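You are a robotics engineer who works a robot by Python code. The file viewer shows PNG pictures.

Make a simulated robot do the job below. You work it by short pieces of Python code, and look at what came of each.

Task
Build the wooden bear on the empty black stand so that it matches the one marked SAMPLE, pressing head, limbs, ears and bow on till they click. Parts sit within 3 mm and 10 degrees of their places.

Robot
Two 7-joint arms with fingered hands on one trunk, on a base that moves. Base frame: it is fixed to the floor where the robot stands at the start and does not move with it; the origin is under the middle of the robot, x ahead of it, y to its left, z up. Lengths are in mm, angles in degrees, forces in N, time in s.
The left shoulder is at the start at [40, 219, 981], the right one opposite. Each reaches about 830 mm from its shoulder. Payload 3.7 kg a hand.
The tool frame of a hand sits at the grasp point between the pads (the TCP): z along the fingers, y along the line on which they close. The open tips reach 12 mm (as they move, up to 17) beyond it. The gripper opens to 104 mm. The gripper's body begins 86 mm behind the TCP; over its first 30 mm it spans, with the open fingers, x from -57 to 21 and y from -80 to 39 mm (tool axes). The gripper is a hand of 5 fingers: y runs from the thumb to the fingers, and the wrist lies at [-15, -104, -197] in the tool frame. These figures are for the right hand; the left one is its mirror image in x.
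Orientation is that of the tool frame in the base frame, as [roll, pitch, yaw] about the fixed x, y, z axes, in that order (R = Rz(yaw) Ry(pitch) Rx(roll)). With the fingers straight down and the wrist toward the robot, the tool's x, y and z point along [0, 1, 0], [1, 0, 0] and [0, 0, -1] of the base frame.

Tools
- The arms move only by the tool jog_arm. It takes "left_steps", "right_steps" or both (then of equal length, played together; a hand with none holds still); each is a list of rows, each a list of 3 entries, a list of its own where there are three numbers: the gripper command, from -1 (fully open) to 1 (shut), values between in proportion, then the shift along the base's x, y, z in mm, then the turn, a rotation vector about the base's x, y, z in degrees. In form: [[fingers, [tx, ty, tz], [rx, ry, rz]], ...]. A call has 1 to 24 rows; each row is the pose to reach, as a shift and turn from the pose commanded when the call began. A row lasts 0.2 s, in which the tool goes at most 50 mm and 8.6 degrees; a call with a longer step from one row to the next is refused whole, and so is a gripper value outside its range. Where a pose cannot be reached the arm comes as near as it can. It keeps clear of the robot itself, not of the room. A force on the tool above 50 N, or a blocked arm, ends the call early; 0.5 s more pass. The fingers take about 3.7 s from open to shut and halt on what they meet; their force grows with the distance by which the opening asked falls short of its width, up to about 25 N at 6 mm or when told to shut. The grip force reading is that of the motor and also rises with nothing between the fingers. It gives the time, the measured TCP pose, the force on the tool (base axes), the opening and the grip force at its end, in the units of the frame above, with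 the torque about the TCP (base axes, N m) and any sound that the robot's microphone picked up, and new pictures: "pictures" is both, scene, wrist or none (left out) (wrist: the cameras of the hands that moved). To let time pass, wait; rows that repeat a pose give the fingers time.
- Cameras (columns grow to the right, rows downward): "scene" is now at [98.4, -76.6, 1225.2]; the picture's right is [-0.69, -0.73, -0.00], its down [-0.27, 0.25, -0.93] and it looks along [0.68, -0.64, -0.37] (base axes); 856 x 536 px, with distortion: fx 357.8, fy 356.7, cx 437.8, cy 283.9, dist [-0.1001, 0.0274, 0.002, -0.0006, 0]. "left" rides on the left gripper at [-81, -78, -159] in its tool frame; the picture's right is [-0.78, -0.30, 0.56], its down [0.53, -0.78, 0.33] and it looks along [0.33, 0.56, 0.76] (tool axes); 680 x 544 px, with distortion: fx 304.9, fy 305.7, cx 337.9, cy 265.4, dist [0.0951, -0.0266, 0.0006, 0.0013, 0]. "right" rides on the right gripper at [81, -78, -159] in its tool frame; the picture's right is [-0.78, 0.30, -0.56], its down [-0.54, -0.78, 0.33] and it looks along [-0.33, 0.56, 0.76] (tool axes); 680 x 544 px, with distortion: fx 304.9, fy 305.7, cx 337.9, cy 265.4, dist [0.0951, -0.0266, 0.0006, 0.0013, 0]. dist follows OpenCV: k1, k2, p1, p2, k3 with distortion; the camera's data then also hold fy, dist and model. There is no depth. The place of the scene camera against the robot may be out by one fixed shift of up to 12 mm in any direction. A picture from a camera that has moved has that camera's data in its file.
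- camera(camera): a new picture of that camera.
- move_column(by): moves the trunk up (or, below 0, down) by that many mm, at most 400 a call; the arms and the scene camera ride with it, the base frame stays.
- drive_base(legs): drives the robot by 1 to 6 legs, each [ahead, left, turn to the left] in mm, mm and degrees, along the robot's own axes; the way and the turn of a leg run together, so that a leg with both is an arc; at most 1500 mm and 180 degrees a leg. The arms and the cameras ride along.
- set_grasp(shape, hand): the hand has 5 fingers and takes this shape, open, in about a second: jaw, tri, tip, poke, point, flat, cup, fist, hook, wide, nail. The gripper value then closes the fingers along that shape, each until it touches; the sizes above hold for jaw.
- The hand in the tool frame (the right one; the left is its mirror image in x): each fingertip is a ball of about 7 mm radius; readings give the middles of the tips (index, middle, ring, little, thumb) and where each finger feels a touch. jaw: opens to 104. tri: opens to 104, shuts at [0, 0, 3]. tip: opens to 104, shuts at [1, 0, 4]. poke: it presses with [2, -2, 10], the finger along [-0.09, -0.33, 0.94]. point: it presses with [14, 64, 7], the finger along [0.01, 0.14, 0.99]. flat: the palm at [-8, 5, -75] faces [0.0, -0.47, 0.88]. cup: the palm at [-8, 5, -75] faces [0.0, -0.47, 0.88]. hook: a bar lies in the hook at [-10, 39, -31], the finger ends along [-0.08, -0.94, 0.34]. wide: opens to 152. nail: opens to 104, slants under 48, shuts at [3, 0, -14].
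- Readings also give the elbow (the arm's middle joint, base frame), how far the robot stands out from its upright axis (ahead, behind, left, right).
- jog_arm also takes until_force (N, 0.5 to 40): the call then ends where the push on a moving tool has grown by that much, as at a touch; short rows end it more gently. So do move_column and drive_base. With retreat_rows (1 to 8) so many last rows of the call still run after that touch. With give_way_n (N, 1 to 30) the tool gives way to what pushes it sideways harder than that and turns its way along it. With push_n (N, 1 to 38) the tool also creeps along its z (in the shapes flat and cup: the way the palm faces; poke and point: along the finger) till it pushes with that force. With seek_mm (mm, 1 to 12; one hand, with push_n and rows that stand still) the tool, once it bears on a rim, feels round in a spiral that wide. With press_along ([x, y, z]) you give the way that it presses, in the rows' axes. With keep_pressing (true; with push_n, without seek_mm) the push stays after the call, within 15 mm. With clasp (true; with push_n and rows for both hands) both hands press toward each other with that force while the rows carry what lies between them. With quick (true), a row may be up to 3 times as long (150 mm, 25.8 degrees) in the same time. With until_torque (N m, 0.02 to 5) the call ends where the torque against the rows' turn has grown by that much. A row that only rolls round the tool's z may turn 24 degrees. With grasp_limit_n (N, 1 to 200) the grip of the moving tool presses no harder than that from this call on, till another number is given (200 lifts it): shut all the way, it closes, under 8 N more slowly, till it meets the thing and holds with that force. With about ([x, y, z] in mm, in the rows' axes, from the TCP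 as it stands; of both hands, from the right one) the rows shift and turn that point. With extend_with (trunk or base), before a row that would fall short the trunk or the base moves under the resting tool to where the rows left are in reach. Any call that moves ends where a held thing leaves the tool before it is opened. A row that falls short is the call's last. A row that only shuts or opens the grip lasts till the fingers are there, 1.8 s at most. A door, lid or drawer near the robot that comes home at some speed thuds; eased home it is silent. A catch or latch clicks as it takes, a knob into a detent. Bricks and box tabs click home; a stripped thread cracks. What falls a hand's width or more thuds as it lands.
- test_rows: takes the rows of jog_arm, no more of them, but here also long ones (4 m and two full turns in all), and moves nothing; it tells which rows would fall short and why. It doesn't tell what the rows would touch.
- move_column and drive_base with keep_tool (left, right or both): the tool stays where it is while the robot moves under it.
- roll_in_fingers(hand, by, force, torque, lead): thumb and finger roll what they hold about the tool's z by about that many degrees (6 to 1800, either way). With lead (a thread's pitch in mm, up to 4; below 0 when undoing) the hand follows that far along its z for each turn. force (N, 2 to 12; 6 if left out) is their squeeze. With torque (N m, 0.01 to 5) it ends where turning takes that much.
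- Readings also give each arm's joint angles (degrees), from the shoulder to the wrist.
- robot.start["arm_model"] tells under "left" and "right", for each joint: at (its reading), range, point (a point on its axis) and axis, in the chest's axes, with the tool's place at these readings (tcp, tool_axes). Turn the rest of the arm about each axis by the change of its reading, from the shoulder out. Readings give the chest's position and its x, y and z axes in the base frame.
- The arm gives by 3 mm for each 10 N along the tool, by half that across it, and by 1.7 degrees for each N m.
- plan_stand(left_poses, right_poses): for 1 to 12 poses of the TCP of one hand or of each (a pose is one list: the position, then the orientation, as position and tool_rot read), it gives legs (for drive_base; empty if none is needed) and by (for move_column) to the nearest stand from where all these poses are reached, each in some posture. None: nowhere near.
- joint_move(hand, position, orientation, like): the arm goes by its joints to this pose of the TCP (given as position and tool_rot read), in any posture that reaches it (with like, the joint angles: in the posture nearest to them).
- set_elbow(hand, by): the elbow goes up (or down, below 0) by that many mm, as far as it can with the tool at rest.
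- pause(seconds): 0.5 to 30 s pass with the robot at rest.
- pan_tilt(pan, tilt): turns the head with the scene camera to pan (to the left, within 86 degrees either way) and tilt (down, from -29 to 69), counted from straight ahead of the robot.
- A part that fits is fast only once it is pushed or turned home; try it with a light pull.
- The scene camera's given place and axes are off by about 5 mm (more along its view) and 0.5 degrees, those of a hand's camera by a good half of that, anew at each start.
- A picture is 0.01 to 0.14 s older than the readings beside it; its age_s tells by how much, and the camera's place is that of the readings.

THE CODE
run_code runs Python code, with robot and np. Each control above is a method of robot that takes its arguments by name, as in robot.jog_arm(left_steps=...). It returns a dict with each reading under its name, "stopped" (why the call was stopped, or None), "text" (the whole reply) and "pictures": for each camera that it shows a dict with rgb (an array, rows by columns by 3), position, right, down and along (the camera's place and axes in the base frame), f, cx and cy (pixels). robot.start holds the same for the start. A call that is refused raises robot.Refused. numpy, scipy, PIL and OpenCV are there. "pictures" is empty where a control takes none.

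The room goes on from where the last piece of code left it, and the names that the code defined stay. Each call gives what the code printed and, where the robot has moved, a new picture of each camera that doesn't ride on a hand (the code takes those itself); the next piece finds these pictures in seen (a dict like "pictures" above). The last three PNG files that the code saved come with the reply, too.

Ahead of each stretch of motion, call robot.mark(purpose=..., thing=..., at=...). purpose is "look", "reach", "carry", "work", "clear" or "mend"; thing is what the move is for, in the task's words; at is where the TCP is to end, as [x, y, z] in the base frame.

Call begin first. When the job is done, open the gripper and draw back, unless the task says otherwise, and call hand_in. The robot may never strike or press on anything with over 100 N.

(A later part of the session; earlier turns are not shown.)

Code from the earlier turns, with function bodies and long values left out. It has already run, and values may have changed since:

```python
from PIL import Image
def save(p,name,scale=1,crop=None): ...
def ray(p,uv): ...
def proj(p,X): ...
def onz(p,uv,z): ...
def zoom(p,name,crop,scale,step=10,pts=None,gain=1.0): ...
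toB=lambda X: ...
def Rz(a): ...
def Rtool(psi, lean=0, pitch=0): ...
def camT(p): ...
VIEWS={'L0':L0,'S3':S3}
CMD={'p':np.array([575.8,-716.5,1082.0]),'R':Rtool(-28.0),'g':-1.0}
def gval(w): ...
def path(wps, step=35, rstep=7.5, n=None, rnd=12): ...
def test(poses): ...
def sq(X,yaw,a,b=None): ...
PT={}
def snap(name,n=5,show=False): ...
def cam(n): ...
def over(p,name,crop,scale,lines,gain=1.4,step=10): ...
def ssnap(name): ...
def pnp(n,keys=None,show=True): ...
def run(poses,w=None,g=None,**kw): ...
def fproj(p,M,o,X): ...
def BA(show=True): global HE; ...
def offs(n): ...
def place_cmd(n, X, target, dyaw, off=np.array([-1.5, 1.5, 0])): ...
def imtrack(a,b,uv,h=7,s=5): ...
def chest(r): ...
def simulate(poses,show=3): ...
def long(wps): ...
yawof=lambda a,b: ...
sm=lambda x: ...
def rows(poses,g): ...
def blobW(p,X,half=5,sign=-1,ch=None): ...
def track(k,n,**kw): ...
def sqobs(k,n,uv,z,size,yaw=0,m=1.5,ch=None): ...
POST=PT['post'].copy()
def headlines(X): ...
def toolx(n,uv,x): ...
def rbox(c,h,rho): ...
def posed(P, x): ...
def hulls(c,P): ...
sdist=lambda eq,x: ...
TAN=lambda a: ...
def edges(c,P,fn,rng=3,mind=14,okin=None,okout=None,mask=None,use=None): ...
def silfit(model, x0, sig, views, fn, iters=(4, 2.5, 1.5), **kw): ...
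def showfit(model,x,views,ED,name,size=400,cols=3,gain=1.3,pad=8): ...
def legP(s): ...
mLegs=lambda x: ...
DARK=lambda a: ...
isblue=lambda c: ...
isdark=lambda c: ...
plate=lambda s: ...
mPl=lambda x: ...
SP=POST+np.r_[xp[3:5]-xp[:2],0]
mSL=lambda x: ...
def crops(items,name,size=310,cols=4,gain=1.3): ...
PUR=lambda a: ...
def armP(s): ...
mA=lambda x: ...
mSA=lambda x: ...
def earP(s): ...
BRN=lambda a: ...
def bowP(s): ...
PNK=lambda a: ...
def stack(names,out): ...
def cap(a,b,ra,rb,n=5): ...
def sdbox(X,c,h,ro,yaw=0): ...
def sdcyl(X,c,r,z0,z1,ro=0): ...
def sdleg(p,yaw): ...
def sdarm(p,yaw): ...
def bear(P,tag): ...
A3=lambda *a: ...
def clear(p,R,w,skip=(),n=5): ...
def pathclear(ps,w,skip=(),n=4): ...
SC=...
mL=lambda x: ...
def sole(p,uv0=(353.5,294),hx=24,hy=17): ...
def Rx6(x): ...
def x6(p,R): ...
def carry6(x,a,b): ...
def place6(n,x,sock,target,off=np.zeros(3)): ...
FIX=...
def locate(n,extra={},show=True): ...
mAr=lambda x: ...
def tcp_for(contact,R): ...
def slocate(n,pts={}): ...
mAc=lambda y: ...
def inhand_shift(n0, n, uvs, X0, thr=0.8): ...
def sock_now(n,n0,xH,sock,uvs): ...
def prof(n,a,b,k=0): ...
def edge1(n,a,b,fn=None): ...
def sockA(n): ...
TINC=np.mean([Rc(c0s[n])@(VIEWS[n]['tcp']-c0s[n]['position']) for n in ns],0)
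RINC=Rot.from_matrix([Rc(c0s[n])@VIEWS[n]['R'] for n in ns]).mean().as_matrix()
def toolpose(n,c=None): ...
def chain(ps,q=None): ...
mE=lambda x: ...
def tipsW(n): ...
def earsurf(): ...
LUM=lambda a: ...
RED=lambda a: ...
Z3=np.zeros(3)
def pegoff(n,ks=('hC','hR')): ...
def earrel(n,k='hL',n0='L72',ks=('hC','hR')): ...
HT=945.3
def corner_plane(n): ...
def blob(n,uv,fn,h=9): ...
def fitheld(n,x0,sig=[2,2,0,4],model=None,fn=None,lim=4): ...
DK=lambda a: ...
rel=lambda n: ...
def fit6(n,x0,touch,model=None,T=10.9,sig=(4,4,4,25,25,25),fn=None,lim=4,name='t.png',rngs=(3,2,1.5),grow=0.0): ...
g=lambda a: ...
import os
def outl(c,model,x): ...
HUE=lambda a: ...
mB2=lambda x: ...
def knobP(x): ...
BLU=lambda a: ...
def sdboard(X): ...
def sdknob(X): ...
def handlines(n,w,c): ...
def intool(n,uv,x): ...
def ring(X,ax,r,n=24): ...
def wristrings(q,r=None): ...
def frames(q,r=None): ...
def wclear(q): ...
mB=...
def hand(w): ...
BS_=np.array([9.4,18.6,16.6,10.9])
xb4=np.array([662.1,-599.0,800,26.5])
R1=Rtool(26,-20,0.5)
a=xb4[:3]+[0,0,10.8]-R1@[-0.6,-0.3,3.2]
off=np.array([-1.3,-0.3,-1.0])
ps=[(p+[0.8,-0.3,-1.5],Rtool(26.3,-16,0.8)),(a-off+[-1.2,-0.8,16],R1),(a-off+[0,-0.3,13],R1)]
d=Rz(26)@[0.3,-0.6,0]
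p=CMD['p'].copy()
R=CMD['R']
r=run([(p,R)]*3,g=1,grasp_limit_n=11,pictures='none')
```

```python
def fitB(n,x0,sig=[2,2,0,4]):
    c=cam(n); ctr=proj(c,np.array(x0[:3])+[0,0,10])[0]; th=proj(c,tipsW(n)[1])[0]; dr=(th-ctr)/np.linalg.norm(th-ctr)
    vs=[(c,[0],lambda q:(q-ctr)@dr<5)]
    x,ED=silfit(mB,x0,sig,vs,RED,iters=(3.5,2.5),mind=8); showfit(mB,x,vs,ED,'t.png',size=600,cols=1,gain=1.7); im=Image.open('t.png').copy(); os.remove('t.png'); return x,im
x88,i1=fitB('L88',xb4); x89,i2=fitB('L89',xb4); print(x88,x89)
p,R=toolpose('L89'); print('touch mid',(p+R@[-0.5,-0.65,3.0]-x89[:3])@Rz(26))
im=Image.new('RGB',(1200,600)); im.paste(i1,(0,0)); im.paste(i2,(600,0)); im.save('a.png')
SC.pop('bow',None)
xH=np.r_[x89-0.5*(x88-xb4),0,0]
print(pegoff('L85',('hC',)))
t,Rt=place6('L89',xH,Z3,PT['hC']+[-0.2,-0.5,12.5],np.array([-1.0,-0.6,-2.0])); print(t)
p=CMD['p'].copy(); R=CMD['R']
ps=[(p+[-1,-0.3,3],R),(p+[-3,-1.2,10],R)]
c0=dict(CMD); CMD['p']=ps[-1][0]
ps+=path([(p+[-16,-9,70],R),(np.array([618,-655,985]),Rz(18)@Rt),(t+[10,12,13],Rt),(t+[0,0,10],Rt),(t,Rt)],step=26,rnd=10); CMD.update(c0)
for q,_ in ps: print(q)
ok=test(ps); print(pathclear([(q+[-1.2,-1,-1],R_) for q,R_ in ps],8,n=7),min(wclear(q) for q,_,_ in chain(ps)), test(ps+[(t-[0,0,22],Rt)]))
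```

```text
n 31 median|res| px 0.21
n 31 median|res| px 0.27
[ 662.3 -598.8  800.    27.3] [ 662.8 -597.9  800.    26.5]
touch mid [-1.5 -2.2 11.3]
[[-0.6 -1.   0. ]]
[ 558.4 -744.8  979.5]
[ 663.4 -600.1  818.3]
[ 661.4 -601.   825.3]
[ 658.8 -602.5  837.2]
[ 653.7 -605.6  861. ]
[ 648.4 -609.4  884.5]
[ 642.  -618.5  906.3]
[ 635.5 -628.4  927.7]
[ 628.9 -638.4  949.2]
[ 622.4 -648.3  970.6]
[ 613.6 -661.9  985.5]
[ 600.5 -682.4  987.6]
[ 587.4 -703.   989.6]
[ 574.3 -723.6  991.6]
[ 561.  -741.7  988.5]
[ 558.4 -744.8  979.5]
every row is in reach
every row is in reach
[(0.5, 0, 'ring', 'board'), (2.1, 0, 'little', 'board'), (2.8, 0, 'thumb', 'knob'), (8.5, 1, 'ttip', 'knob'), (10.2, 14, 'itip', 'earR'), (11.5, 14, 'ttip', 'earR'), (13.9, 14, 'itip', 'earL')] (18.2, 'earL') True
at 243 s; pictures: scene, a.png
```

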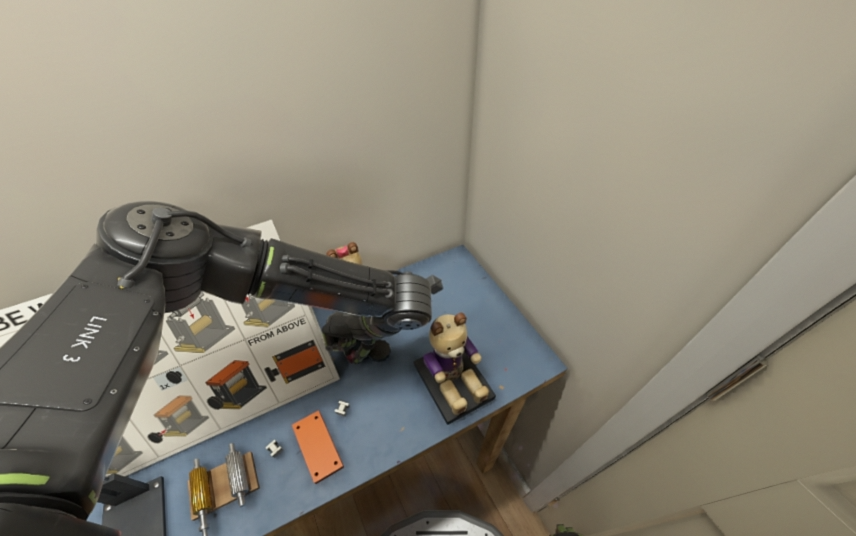

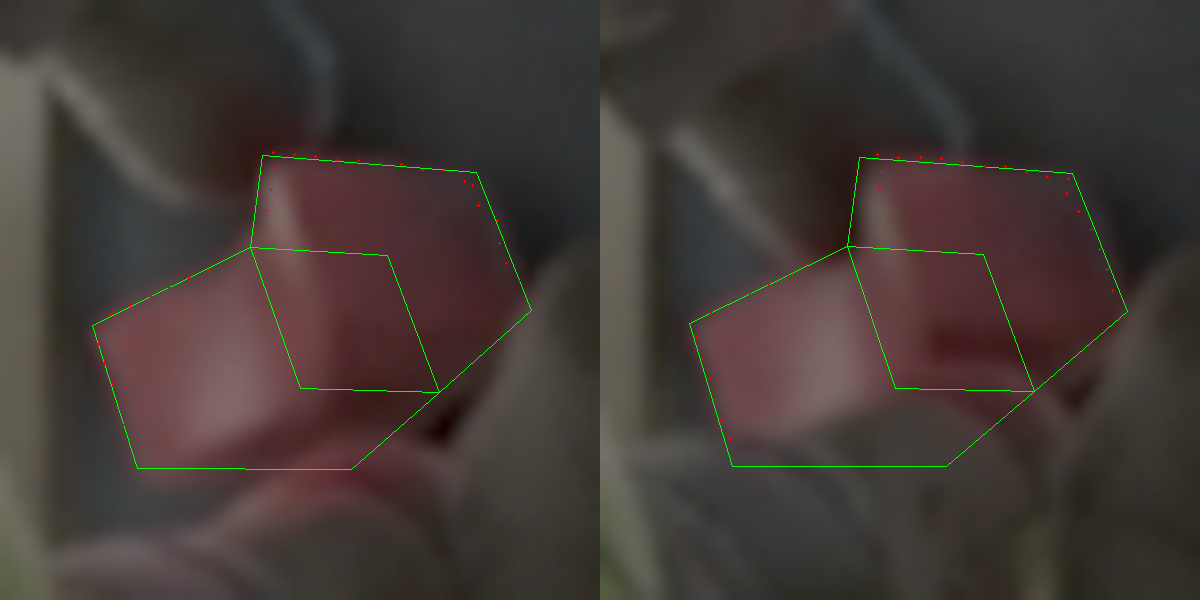

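```python
BS_[0]=10.4
xH=np.r_[x89[:3]-Rz(26)@[0.85,0.2,0],26.1,0,0]
t,Rt=place6('L89',xH,Z3,PT['hC']+[-0.2,-0.5,12.5],np.array([-1.0,-0.6,-2.0])); print(t)
ps=[(p+[-1,-0.3,3],R),(p+[-3,-1.2,10],R)]
c0=dict(CMD); CMD['p']=ps[-1][0]
ps+=path([(p+[-16,-9,70],R),(np.array([618,-655,985]),Rz(18)@Rt),(t+[10,12,13],Rt),(t+[0,0,10],Rt)],step=26,rnd=10); CMD.update(c0)
ps+=[(t+[0,0,4],Rt),(t,Rt)]
robot.mark(purpose='carry',thing='bow',at=list(toB(t-[0,0,18])))
r=run(ps,pictures='none'); snap('L90'); locate('L90'); save(VIEWS['L90'],'a.png',1.5)
xx=carry6(xH,cam('L89'),cam('L90')); print(xx)
c=cam('L90'); P=PT['hC']; LP=[sq(P,0,4.3)]
over(c,'b.png',(320,295,400,375),11,outl(c,mB,xx)+outl(c,mE,[558.2,-761.8,HT,0])+outl(c,mE,[558.3,-722.6,HT,0])+LP,gain=1.6)
ssnap('S90'); cs=slocate('S90')
over(cs,'c.png',(420,295,480,355),13,outl(cs,mB,xx)+LP,gain=1.7)
```

```text
[ 559.2 -744.6  979.5]
t 247.1 stopped: None | tcp [ 557.1 -744.4  977.5] d [-2.1  0.2 -2. ] drot [-0.1 -0.4 -0. ] | F [ 0.3 -0.2  0.9] T [-25.  26.   0.] gap 6.6 grip 4.9
   q [96.2, -3.7, -102.5, 94.0, 72.8, -112.6, 115.7] elbow [ 597.4 -546.3 1232.6] tips [[-0.3, 11.5, 4.1], [8.0, -2.4, -56.8], [24.3, -5.5, -64.8], [37.2, -6.5, -70.6], [-0.5, -11.0, 3.5]]
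   > left_touch: [[-0.7, 6.0, 4.3], -, -, -, [-0.2, -5.3, 2.7]]
   > left joints allow a turn about the tool's z of: [200.0, -50.0]
L90 pts {'spot': 0.1, 'dot': 0.2, 'dot2': 0.2, 'sp4': 0.1} edges {'plate': 92, 'splate': 72, 'legL': 80, 'legR': 111, 'armR': 32, 'armL': 29} tcp-read [ 0.6  0.2 -0.4] tcp-cmd [-1.5  0.4 -2.4]
[ 557.7 -741.7  962.9    0.2    0.1   -0.2]
scene shift [-0.1  0.6]
at 247 s; pictures: scene, a.png, b.png, c.png
```

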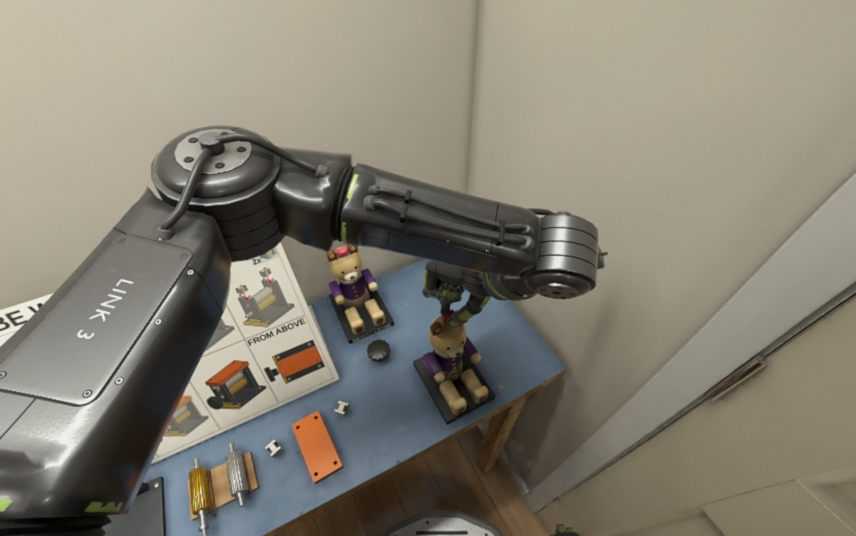

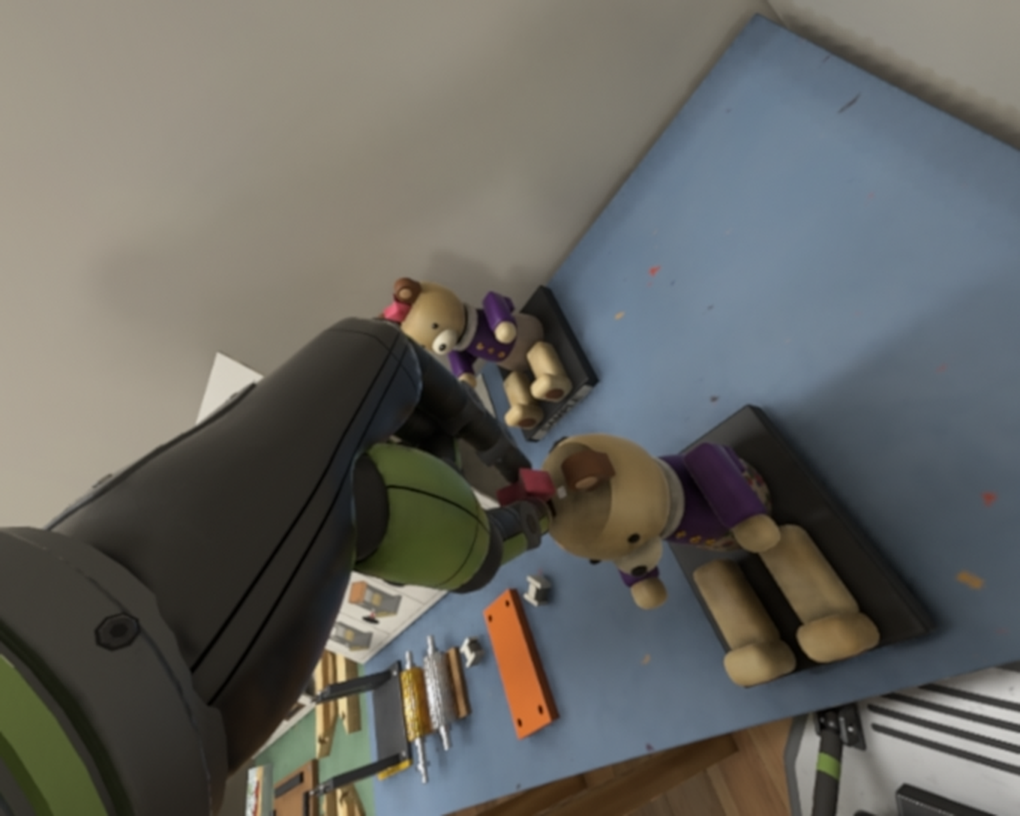

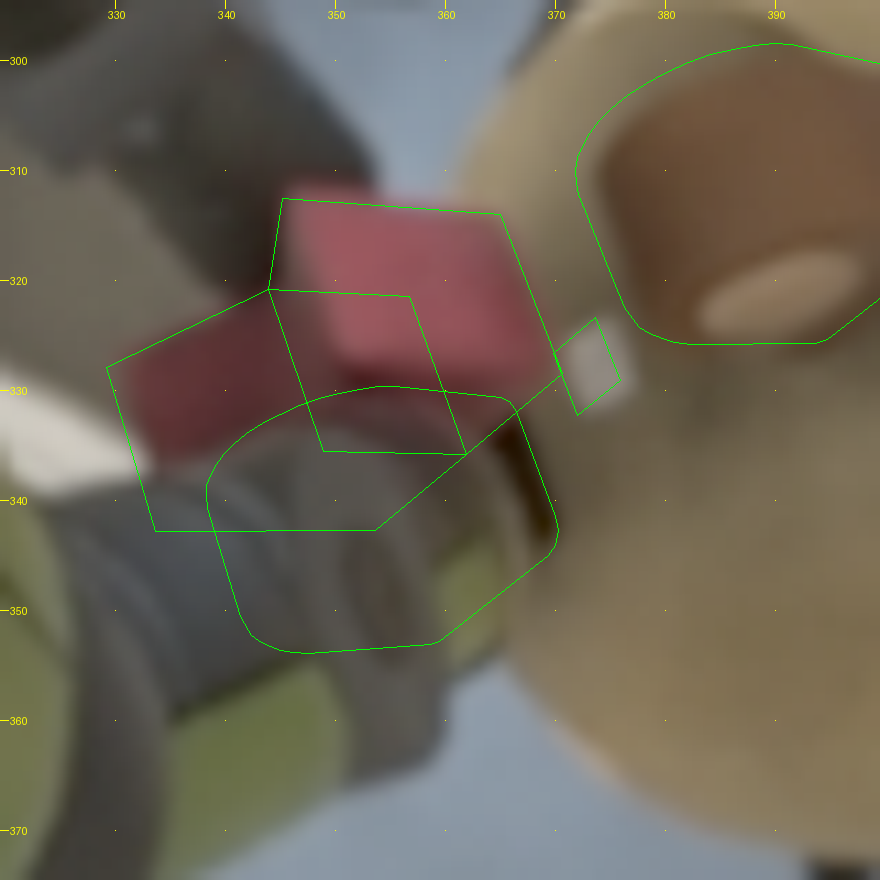

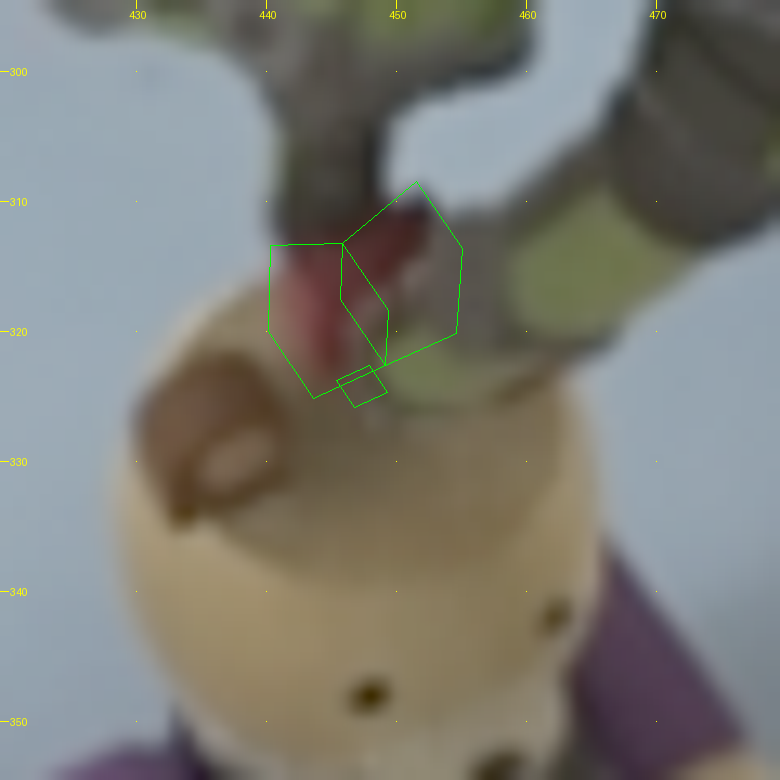

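```python
xH2=carry6(xH,cam('L89'),cam('L90'))+[0.35,-0.1,0,-1,0,0]
print(pegoff('L90',('hC',)))
PG=PT['hC']+[-0.2,-0.6,0]
rel=lambda n:carry6(xH2,cam('L90'),cam(n))[:3]-PG
p=CMD['p'].copy(); R=CMD['R']
r=run([(p+[0.4,-0.3,-z],R) for z in (4,8,10.8)],until_force=2.5,pictures='none')
snap('L91'); locate('L91'); print(rel('L91'))
c=cam('L91'); xx=carry6(xH2,cam('L90'),c)
over(c,'b.png',(320,290,400,370),11,outl(c,mB,xx)+outl(c,mE,[558.0,-762.5,HT-0.5,0]),gain=1.6)
ssnap('S91'); cs=slocate('S91')
zoom(cs,'c.png',(420,295,480,355),13,gain=1.7)
```

```text
[[-0.5 -0.9  0. ]]
t 248.1 stopped: None | tcp [ 558.3 -746.9  966.4] d [-1.3 -1.9 -2.3] drot [-0.1 -0.4 -0. ] | F [-0.2  0.   0.6] T [ 36.  22. -40.] gap 6.6 grip 5.4
   q [92.2, -3.5, -101.1, 93.2, 68.7, -114.4, 114.9] elbow [ 595.1 -550.3 1211.4] tips [[-0.3, 11.5, 4.1], [8.0, -2.4, -56.8], [24.3, -5.5, -64.8], [37.2, -6.5, -70.6], [-0.5, -11.0, 3.5]]
   > left_touch: [[-1.0, 5.8, 5.1], -, -, -, [0.5, -6.0, 2.8]]
   > left joints allow a turn about the tool's z of: [200.0, -50.0]
L91 pts {'spot': 0.1, 'dot': 0.1, 'dot2': 0.1, 'sp4': 0.1} edges {'plate': 94, 'splate': 71, 'legL': 86, 'legR': 115, 'armR': 35, 'armL': 28} tcp-read [ 0.1  1.4 -0.8] tcp-cmd [-1.2 -0.5 -3.1]
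[ 0.6 -0.2  0.6]
scene shift [0.2 0.9]
at 248 s; pictures: scene, b.png, c.png
```

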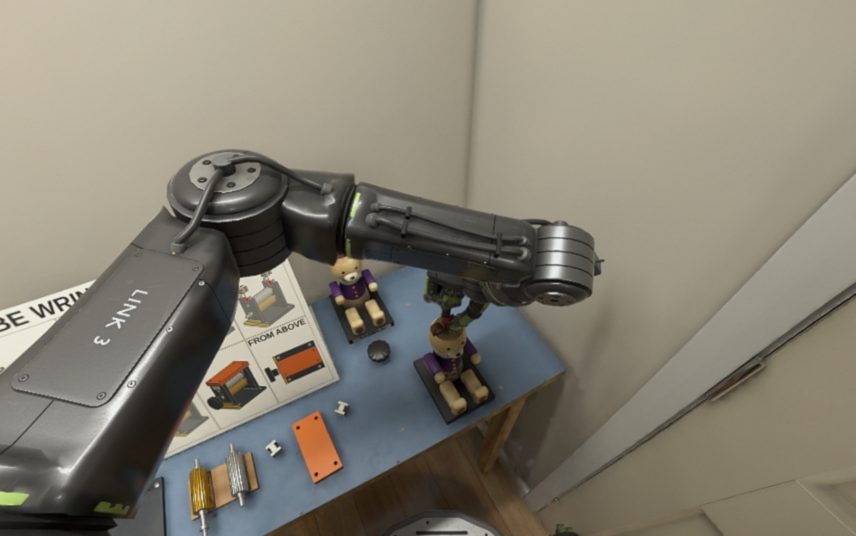

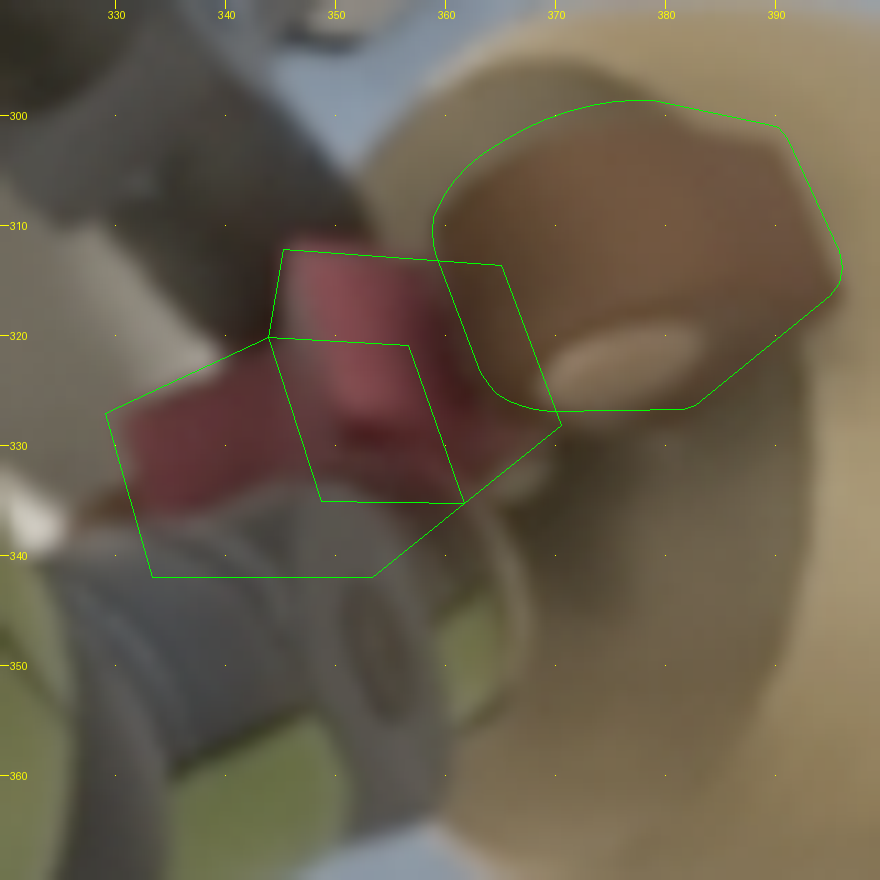

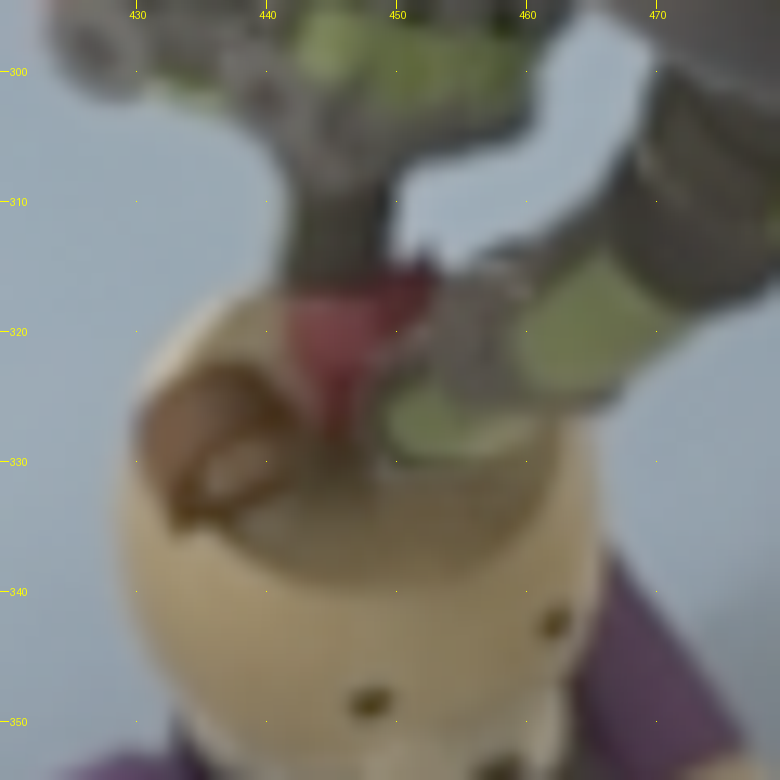

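```python
p=CMD['p']+[-0.8,0,0]; R=CMD['R']
ps=[(p+[0,0,-z],R) for z in (0.4,1.7,3.0,4.3,5.6,6.9,8.2,9.3)]
if test(ps):
    robot.mark(purpose='work',thing='bow',at=list(toB(p-[0,0,8])))
    r=run(ps,until_force=4,pictures='none')
    snap('L92'); locate('L92'); print(rel('L92'))
    c=cam('L92'); xx=carry6(xH2,cam('L90'),c)
    over(c,'b.png',(320,290,400,370),11,outl(c,mB,xx)+outl(c,mE,[558.0,-762.5,HT-0.5,0]),gain=1.6)
    ssnap('S92'); cs=slocate('S92')
    zoom(cs,'c.png',(420,295,480,355),13,gain=1.7)
```

```text
every row is in reach
t 250.5 stopped: stopped in row 8 (left hand): the force on the tool changed by as much as was asked; the commanded pose now lies on the row's line, as far along as the tool got | tcp [ 558.9 -746.   958.2] d [ 0.1 -1.1 -1.2] drot [-0.1 -0.4 -0. ] | F [ 0.3  0.5 -0.1] T [ 5. 19.  0.] gap 7.9 grip 9.7
   q [91.4, -3.6, -101.7, 93.2, 68.0, -114.0, 115.4] elbow [ 595.5 -548.8 1207.5] tips [[-1.2, 9.7, 4.0], [8.1, -2.0, -57.9], [25.2, -3.3, -64.8], [37.2, -6.5, -70.6], [0.0, -11.4, 1.1]]
   > left_touch: [[-0.8, 5.6, 4.1], -, -, -, [0.1, -4.7, 3.0]]
   > left joints allow a turn about the tool's z of: [200.0, -50.0]
   > heard: snap
   > stopped in row 8 (left hand): the force on the tool changed by as much as was asked; the commanded pose now lies on the row's line, as far along as the tool got
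L92 pts {'spot': 0.1, 'dot': 0.2, 'dot2': 0.2, 'sp4': 0.1} edges {'plate': 87, 'splate': 61, 'legL': 77, 'legR': 117, 'armR': 27, 'armL': 17} tcp-read [-1.1  1.2 -0.7] tcp-cmd [-0.9  0.1 -1.9]
[ 0.1  0.4 -7.5]
scene shift [0.2 0.8]
at 250 s; pictures: scene, b.png, c.png
```

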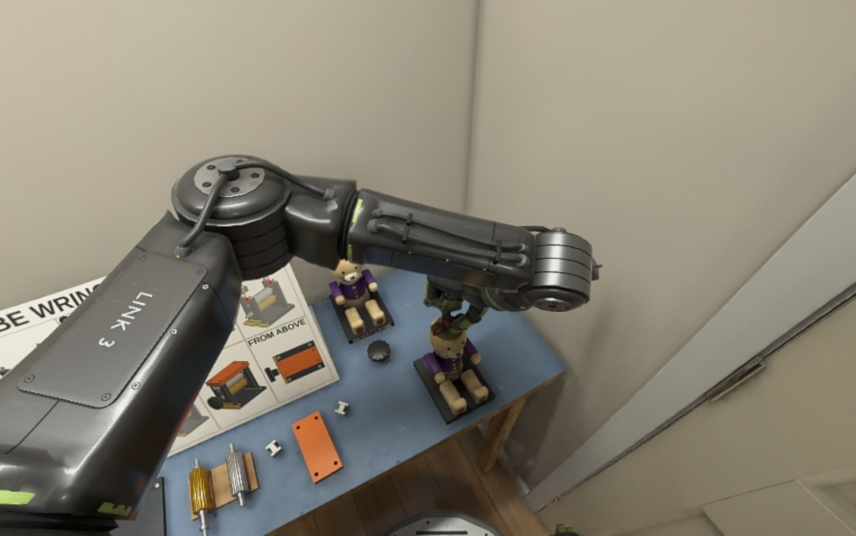

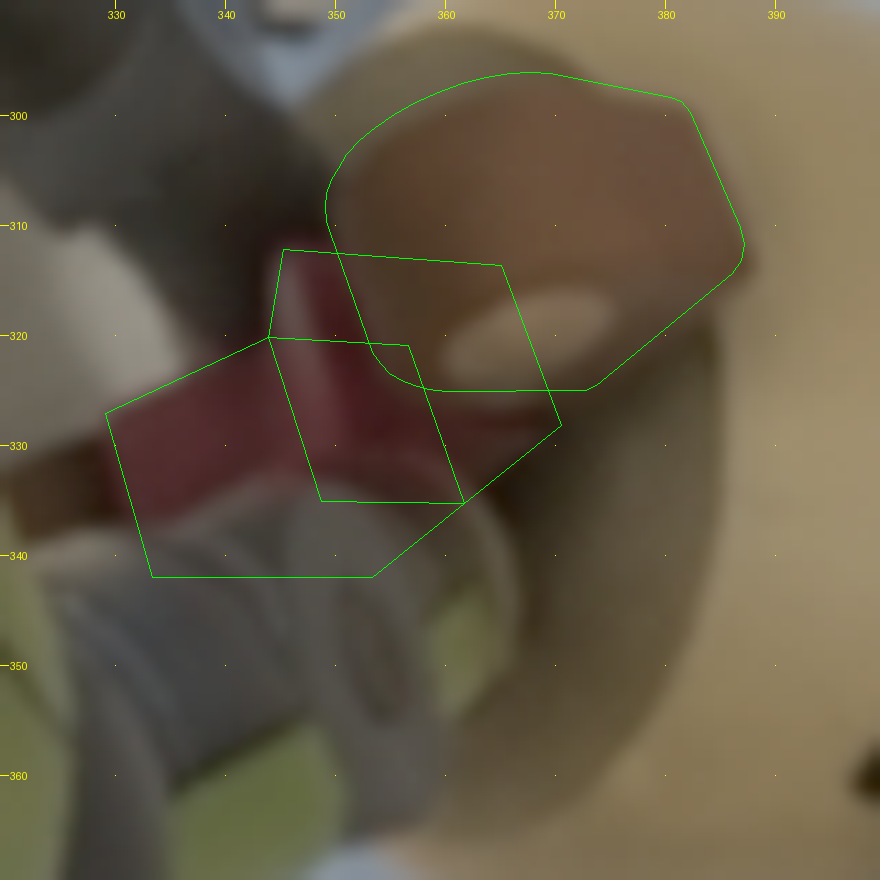

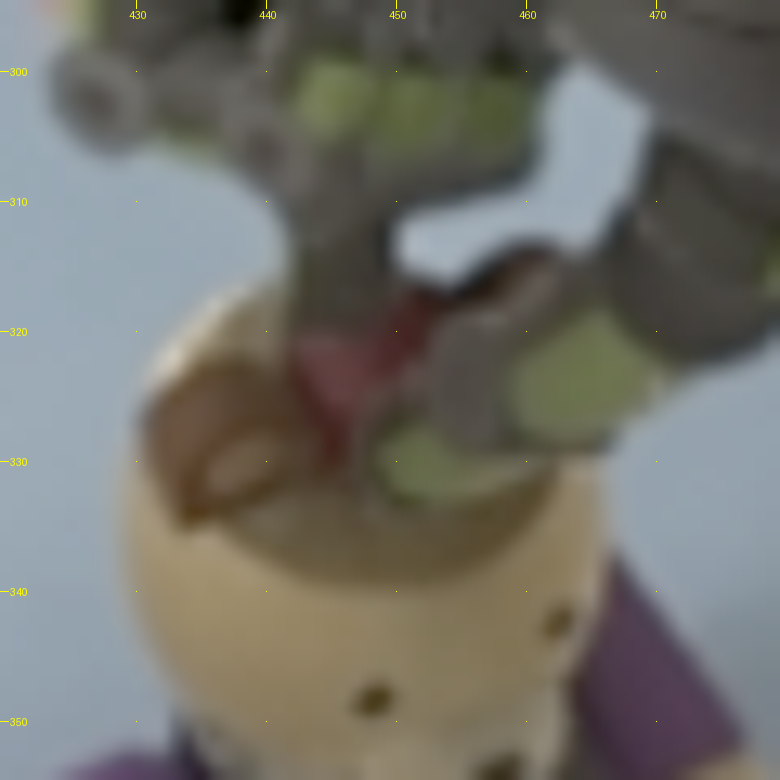

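```python
SC['bowH']=lambda X:sdbox(X,[558.2,-742.5,HT+8.0],[5.3,9.4,8.6],1,0)
p=CMD['p'].copy(); R=CMD['R']
pF=np.array([480,-630,915.]); RF=Rtool(-12,10,12)
ps=path([(p+[0,-3,36],R),(np.array([525,-690,992]),Rtool(-4,-6,4)),(pF,RF)],step=28,rnd=10)
ws=[24,24,24]+list(np.linspace(24,104,len(ps)-2)[1:])
for q,_ in ps: print(q)
print(test(ps),pathclear(ps,ws,n=6))
cF=dict(cam('L92')); RcF=RINC@RF.T; cF['right'],cF['down'],cF['along']=RcF; cF['position']=pF-RcF.T@TINC
print(cF['position'],proj(cF,[[558,-742,965],[480,-742,816],[558,-708,876],[783,-651,965],[700,-651,816]]))
```

```text
[ 558.8 -746.   972.5]
[ 556.4 -743.7  993.8]
[ 543.8 -722.3  993.9]
[ 530.6 -699.5  992.6]
[ 518.6 -681.5  981. ]
[ 507.6 -666.8  962.2]
[ 496.5 -652.1  943.3]
[ 485.5 -637.4  924.4]
[ 480. -630.  915.]
left hand would fall short: row 9 (row 9: joint 4, 6 at its end (1 is at the shoulder); short by 7.0 mm and 1.0 degrees; the last pose is in reach with the trunk moved by -300.0 mm; with extend_with the robot looks for a place from which the rows are in reach)
False [(5.9, 0, 'itip', 'head'), (5.9, 0, 'ttip', 'head'), (6.3, 0, 'ttip', 'bowH'), (9.4, 0, 'itip', 'bowH'), (12.0, 0, 'ttip', 'earR'), (17.9, 1, 'itip', 'earR')]
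[ 362.4 -656.8 1066.9] [[399.9 113.5]
 [511.6 300.3]
 [400.4 231.2]
 [241.9 121.8]
 [325.9 235.2]]
at 250 s; pictures: scene
```

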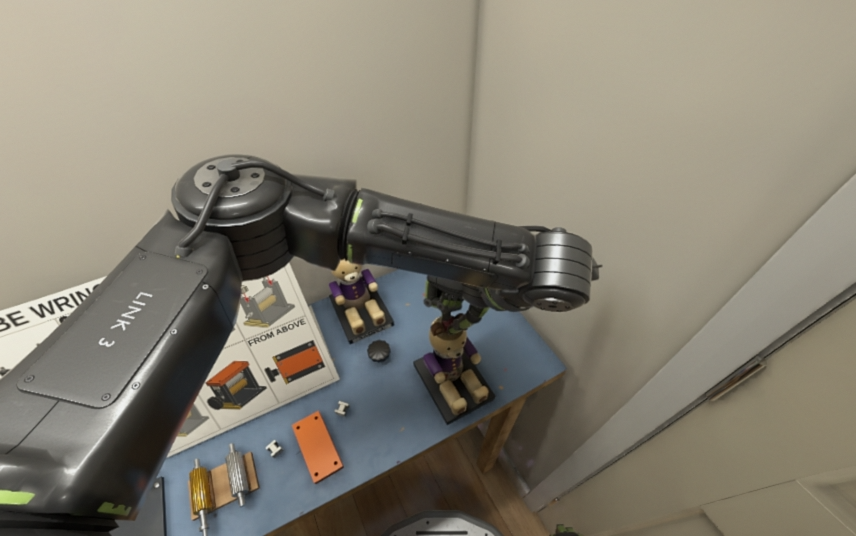

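```python
pF=np.array([505,-620,905.]); RF=Rtool(-8,12,2)
ps=path([(p+[0,-3,36],R),(np.array([535,-688,990]),Rtool(-3,-6,1)),(pF,RF)],step=28,rnd=10)
ws=[24,24,24]+list(np.linspace(24,104,len(ps)-2)[1:])
ok=test(ps); pc=pathclear(ps,ws,n=6); print(pc,clear(pF,RF,104))
if ok and pc[0][0]>3:
    robot.mark(purpose='clear',thing='bow',at=list(toB(pF)))
    r=run([(p,R)],w=24,pictures='none')
    if 'pop' not in r['text'] and r['left_finger_gap']>19:
        r=run(ps,g=[gval(w) for w in ws],pictures='none')
        snap('L93',8); locate('L93'); save(VIEWS['L93'],'a.png',1.5)
        c=cam('L93'); uv=proj(c,[558,-742,945])[0].astype(int)
        over(c,'b.png',(uv[0]-75,max(0,uv[1]-75),uv[0]+75,uv[1]+75),6.5,outl(c,mB,[558.4,-742.2,HT,0])+outl(c,mE,[558.4,-761.8,HT,0])+outl(c,mE,[558.4,-722.6,HT,0]),gain=1.2,step=20)
```

```text
left hand would fall short: row 9 (row 9: joint 4 at its end (1 is at the shoulder); short by 5.0 mm and 1.0 degrees; the last pose is in reach with the trunk moved by -250.0 mm; with extend_with the robot looks for a place from which the rows are in reach)
[(6.0, 0, 'itip', 'head'), (6.0, 0, 'ttip', 'head'), (6.3, 0, 'ttip', 'bowH'), (9.4, 0, 'itip', 'bowH'), (12.0, 0, 'ttip', 'earR'), (18.2, 1, 'itip', 'earR')] [(67.2, 'itip', 'armL'), (69.8, 'itip', 'stubs'), (73.5, 'index', 'armL'), (76.2, 'itip', 'head'), (76.6, 'index', 'head')]
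at 250 s; pictures: scene
```

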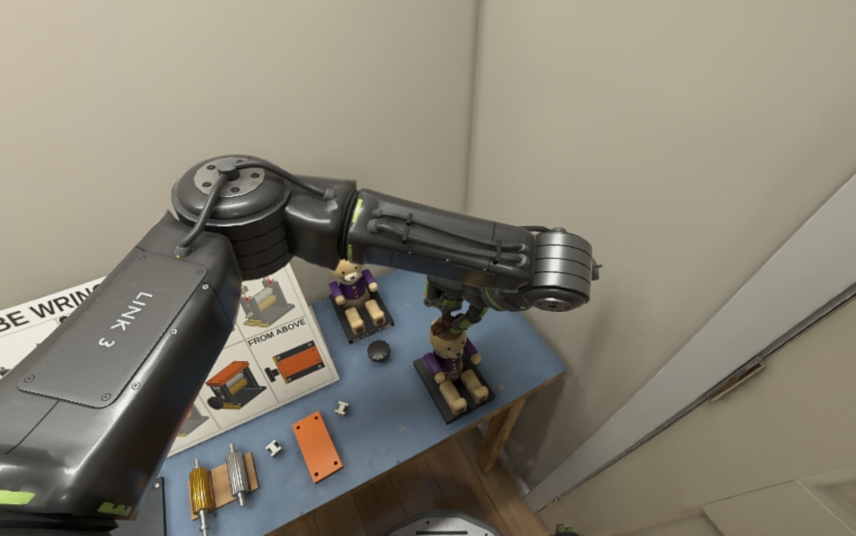

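```python
pF=np.array([508,-625,895.]); RF=Rtool(-2,3,0)
ps=path([(p+[0,-3,36],R),(np.array([537,-686,988]),Rtool(-1,-9,0)),(pF,RF)],step=28,rnd=10)
ws=[24,24,24]+list(np.linspace(24,104,len(ps)-2)[1:])
ok=test(ps); pc=pathclear(ps,ws,n=6); print(pc,clear(pF,RF,104),min(wclear(q) for q,_,_ in chain(ps)))
if ok and pc[0][0]>3:
    robot.mark(purpose='clear',thing='bow',at=list(toB(pF)))
    r=run([(p,R)],w=24,pictures='none')
    if 'pop' not in r['text'] and r['left_finger_gap']>19:
        r=run(ps,g=[gval(w) for w in ws],pictures='none')
        snap('L93',8); locate('L93'); save(VIEWS['L93'],'a.png',1.5)
        c=cam('L93'); uv=proj(c,[558,-742,945])[0].astype(int)
        over(c,'b.png',(uv[0]-75,max(0,uv[1]-75),uv[0]+75,uv[1]+75),6.5,outl(c,mB,[558.4,-742.2,HT,0])+outl(c,mE,[558.4,-761.8,HT,0])+outl(c,mE,[558.4,-722.6,HT,0]),gain=1.2,step=20)
```

```text
every row is in reach
[(6.1, 0, 'itip', 'head'), (6.1, 0, 'ttip', 'head'), (6.4, 0, 'ttip', 'bowH'), (9.6, 0, 'itip', 'bowH'), (12.1, 0, 'ttip', 'earR'), (18.4, 1, 'itip', 'earR')] [(66.3, 'itip', 'armL'), (67.6, 'itip', 'stubs'), (68.3, 'index', 'armL'), (71.1, 'index', 'stubs'), (71.7, 'palm', 'earL')] (121.5, 'earR')
t 251.8 stopped: None | tcp [ 558.7 -746.3  958. ] d [-0.  -1.3 -1.4] drot [-0.1 -0.4 -0. ] | F [ 0.8 -0.6 -0.4] T [ 12.   7. -30.] gap 24.4 grip 0.1
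   q [91.4, -3.6, -101.7, 93.2, 68.0, -114.0, 115.3] elbow [ 595.5 -548.8 1207.5] tips [[0.6, 19.1, 3.7], [8.6, -3.3, -48.2], [25.2, -6.9, -57.3], [35.9, -8.4, -63.7], [0.2, -20.6, 3.0]]
   > left_mean force: [0.33, 0.24, 0.57]
   > left joints allow a turn about the tool's z of: [200.0, -50.0]
t 254.7 stopped: None | tcp [ 508.5 -626.2  893.6] d [ 0.5 -1.2 -1.4] drot [ 0.2 -0.  -0. ] | F [1.1 0.4 0.6] T [ 12.  49. -20.] gap 97.3 grip 0.1
   q [93.1, 12.6, -121.2, 136.2, 50.8, -99.6, 156.3] elbow [ 634.8 -469.9 1209.7] tips [[0.5, 59.9, 1.4], [8.8, -4.3, -46.7], [25.6, -6.6, -54.9], [36.6, -8.2, -62.1], [-0.6, -59.5, 1.0]]
   > left joints allow a turn about the tool's z of: [100.0, -30.0]
L93 pts {'sp4': 0.0} edges {'plate': 155, 'splate': 99, 'legL': 93, 'legR': 116, 'armR': 46, 'armL': 80} tcp-read [-1.1  0.7 -0.5] tcp-cmd [-0.7 -0.5 -1.9]
at 256 s; pictures: scene, a.png, b.png
```

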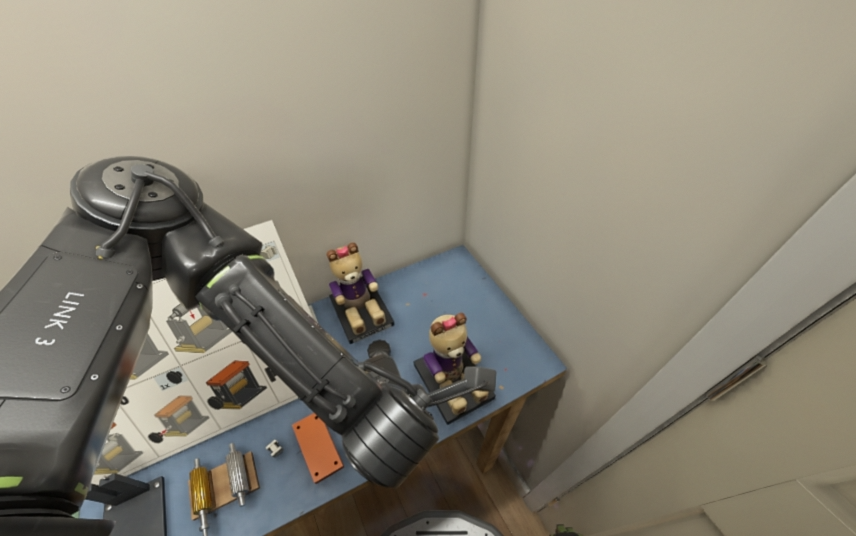

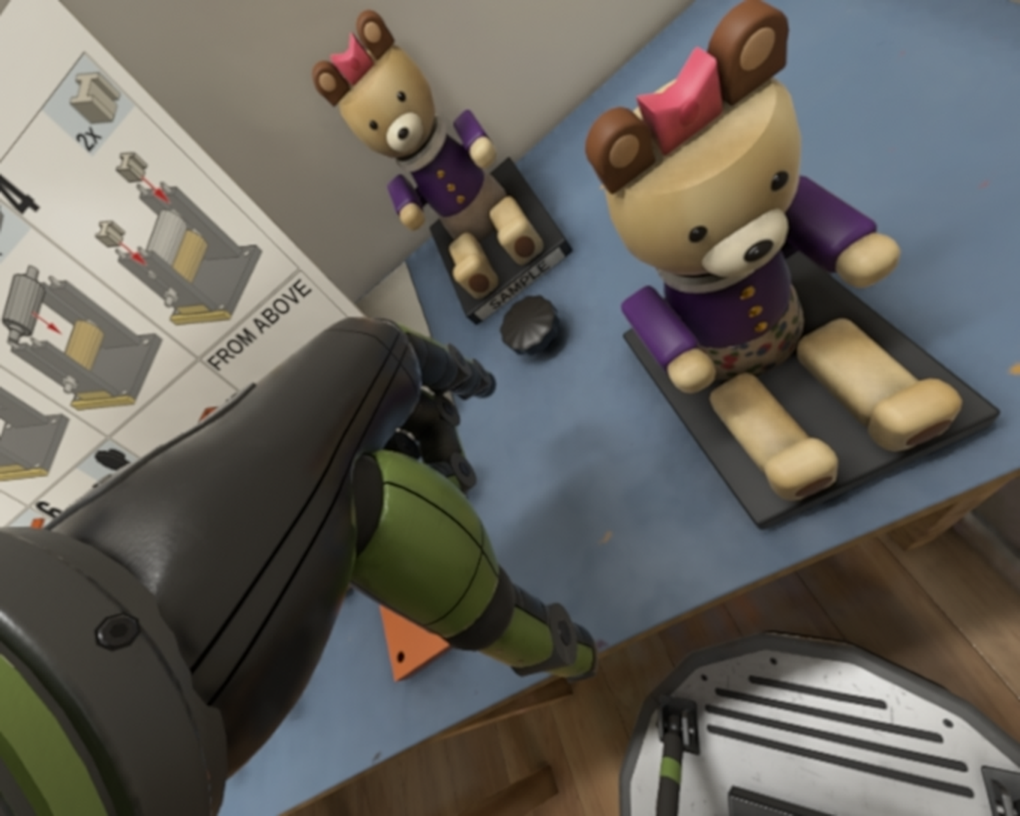

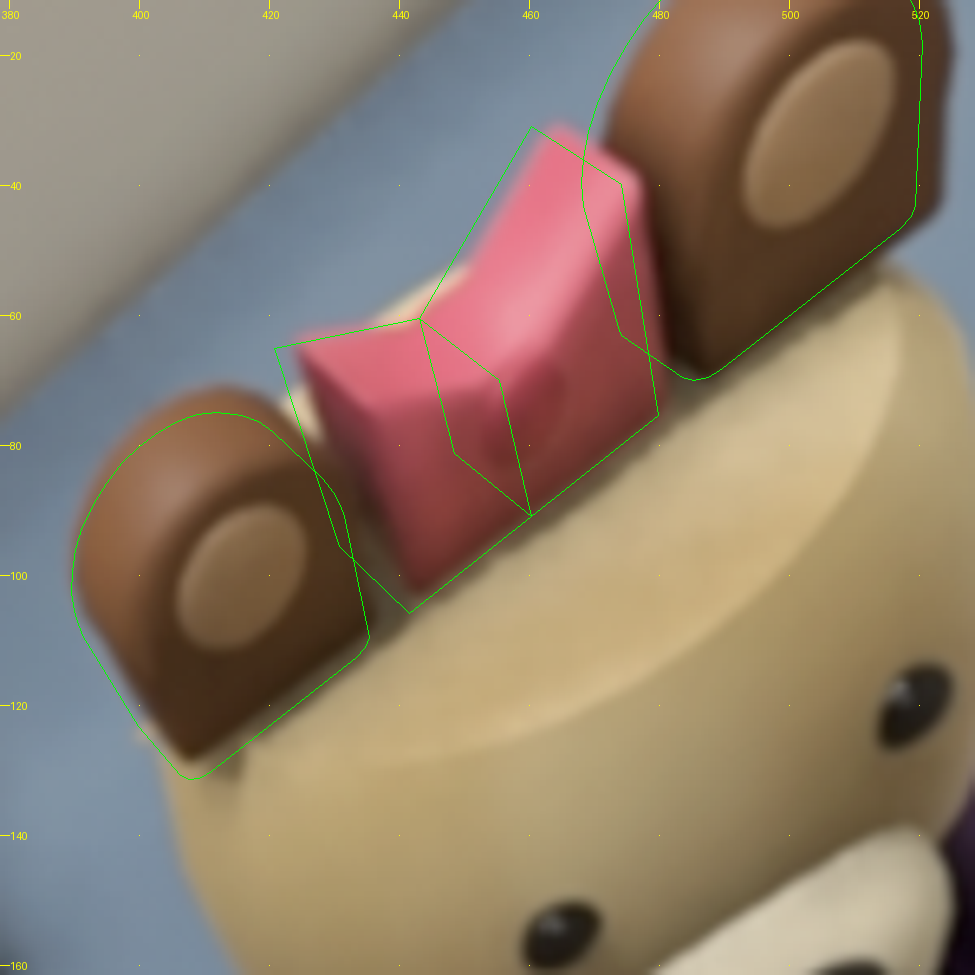

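```python
c=cam('L93'); D=np.array([SP[0]-POST[0],SP[1]-POST[1],0.])
print('SP',SP,'POST',POST)
def fit_(model,x0,views,fn,**kw):
    x,_=silfit(model,x0,[2,2,0,6],[(cam(n),[0]) for n in views],fn,iters=(5,3,2),**kw); return x-np.array(x0)
print('armL',fit_(mAr,[566.4,-708.6,867.4,0],['L93'],[PUR,TAN],**FIX['armR'][2]))
print('armR',fit_(mAr,[566.4,-775.8,867.4,0],['L93'],[PUR,TAN],**FIX['armR'][2]))
print('bow',fit_(mB,[558.5,-742.2,HT+0.4,0],['L93'],RED,mind=20))
eL=onz(c,blob('L93',(465,155),DK,8),931.3); eR=onz(c,blob('L93',(519,120),DK,8),931.3); print('eyes',eL,eR,'yaw',np.degrees(np.arctan2(eR[0]-eL[0],eL[1]-eR[1])))
def onu(p,uv,u):
    o,v=ray(p,uv); return o+v*(u-o[0])/v[0]
print('ear discs',onu(c,(415.5,100.5),552.8),onu(c,(504.5,32),552.8))
for n,uvs in (('L69',((161/1.5,71/1.5),)),('L66',((233/1.5,115/1.5),(304/1.5,94/1.5))),('L93',((328/1.5,82/1.5),(373/1.5,33/1.5)))):
    print('sample discs',n,[onu(cam(n),uv,552.8+D[0])-D for uv in uvs])
crops([('L93',[550,-742,890],95),('L93',np.array([550,-742,890])+D,95)],'a.png',size=620,cols=2,gain=1.3)
save(robot.start['pictures']['scene'],'b.png',1.5)
ssnap('S93'); save(VIEWS['S93'],'c.png',3,crop=(160,220,600,536))
```

```text
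SP [ 782.8 -651.5  908.1] POST [ 558.5 -742.2  908.1]
n 81 median|res| px 0.34
armL [-1.   0.3  0.   0.2]
n 67 median|res| px 0.27
armR [ 0.6 -0.7  0.  -0.1]
n 82 median|res| px 0.5
bow [-0.6 -0.8  0.  -4.2]
eyes [ 531.8 -729.3  931.3] [ 530.5 -753.6  931.3] yaw -2.954109421534422
ear discs [ 552.8 -723.2  957.5] [ 552.8 -763.1  955.7]
sample discs L69 [array([ 552.8, -722.2,  957.1])]
sample discs L66 [array([ 552.8, -722.3,  956.9]), array([ 552.8, -762.1,  956.8])]
sample discs L93 [array([ 552.8, -722.6,  956.5]), array([ 552.8, -761.4,  956.6])]
scene shift [0.4 0.7]
at 259 s; pictures: a.png, b.png, c.png
```

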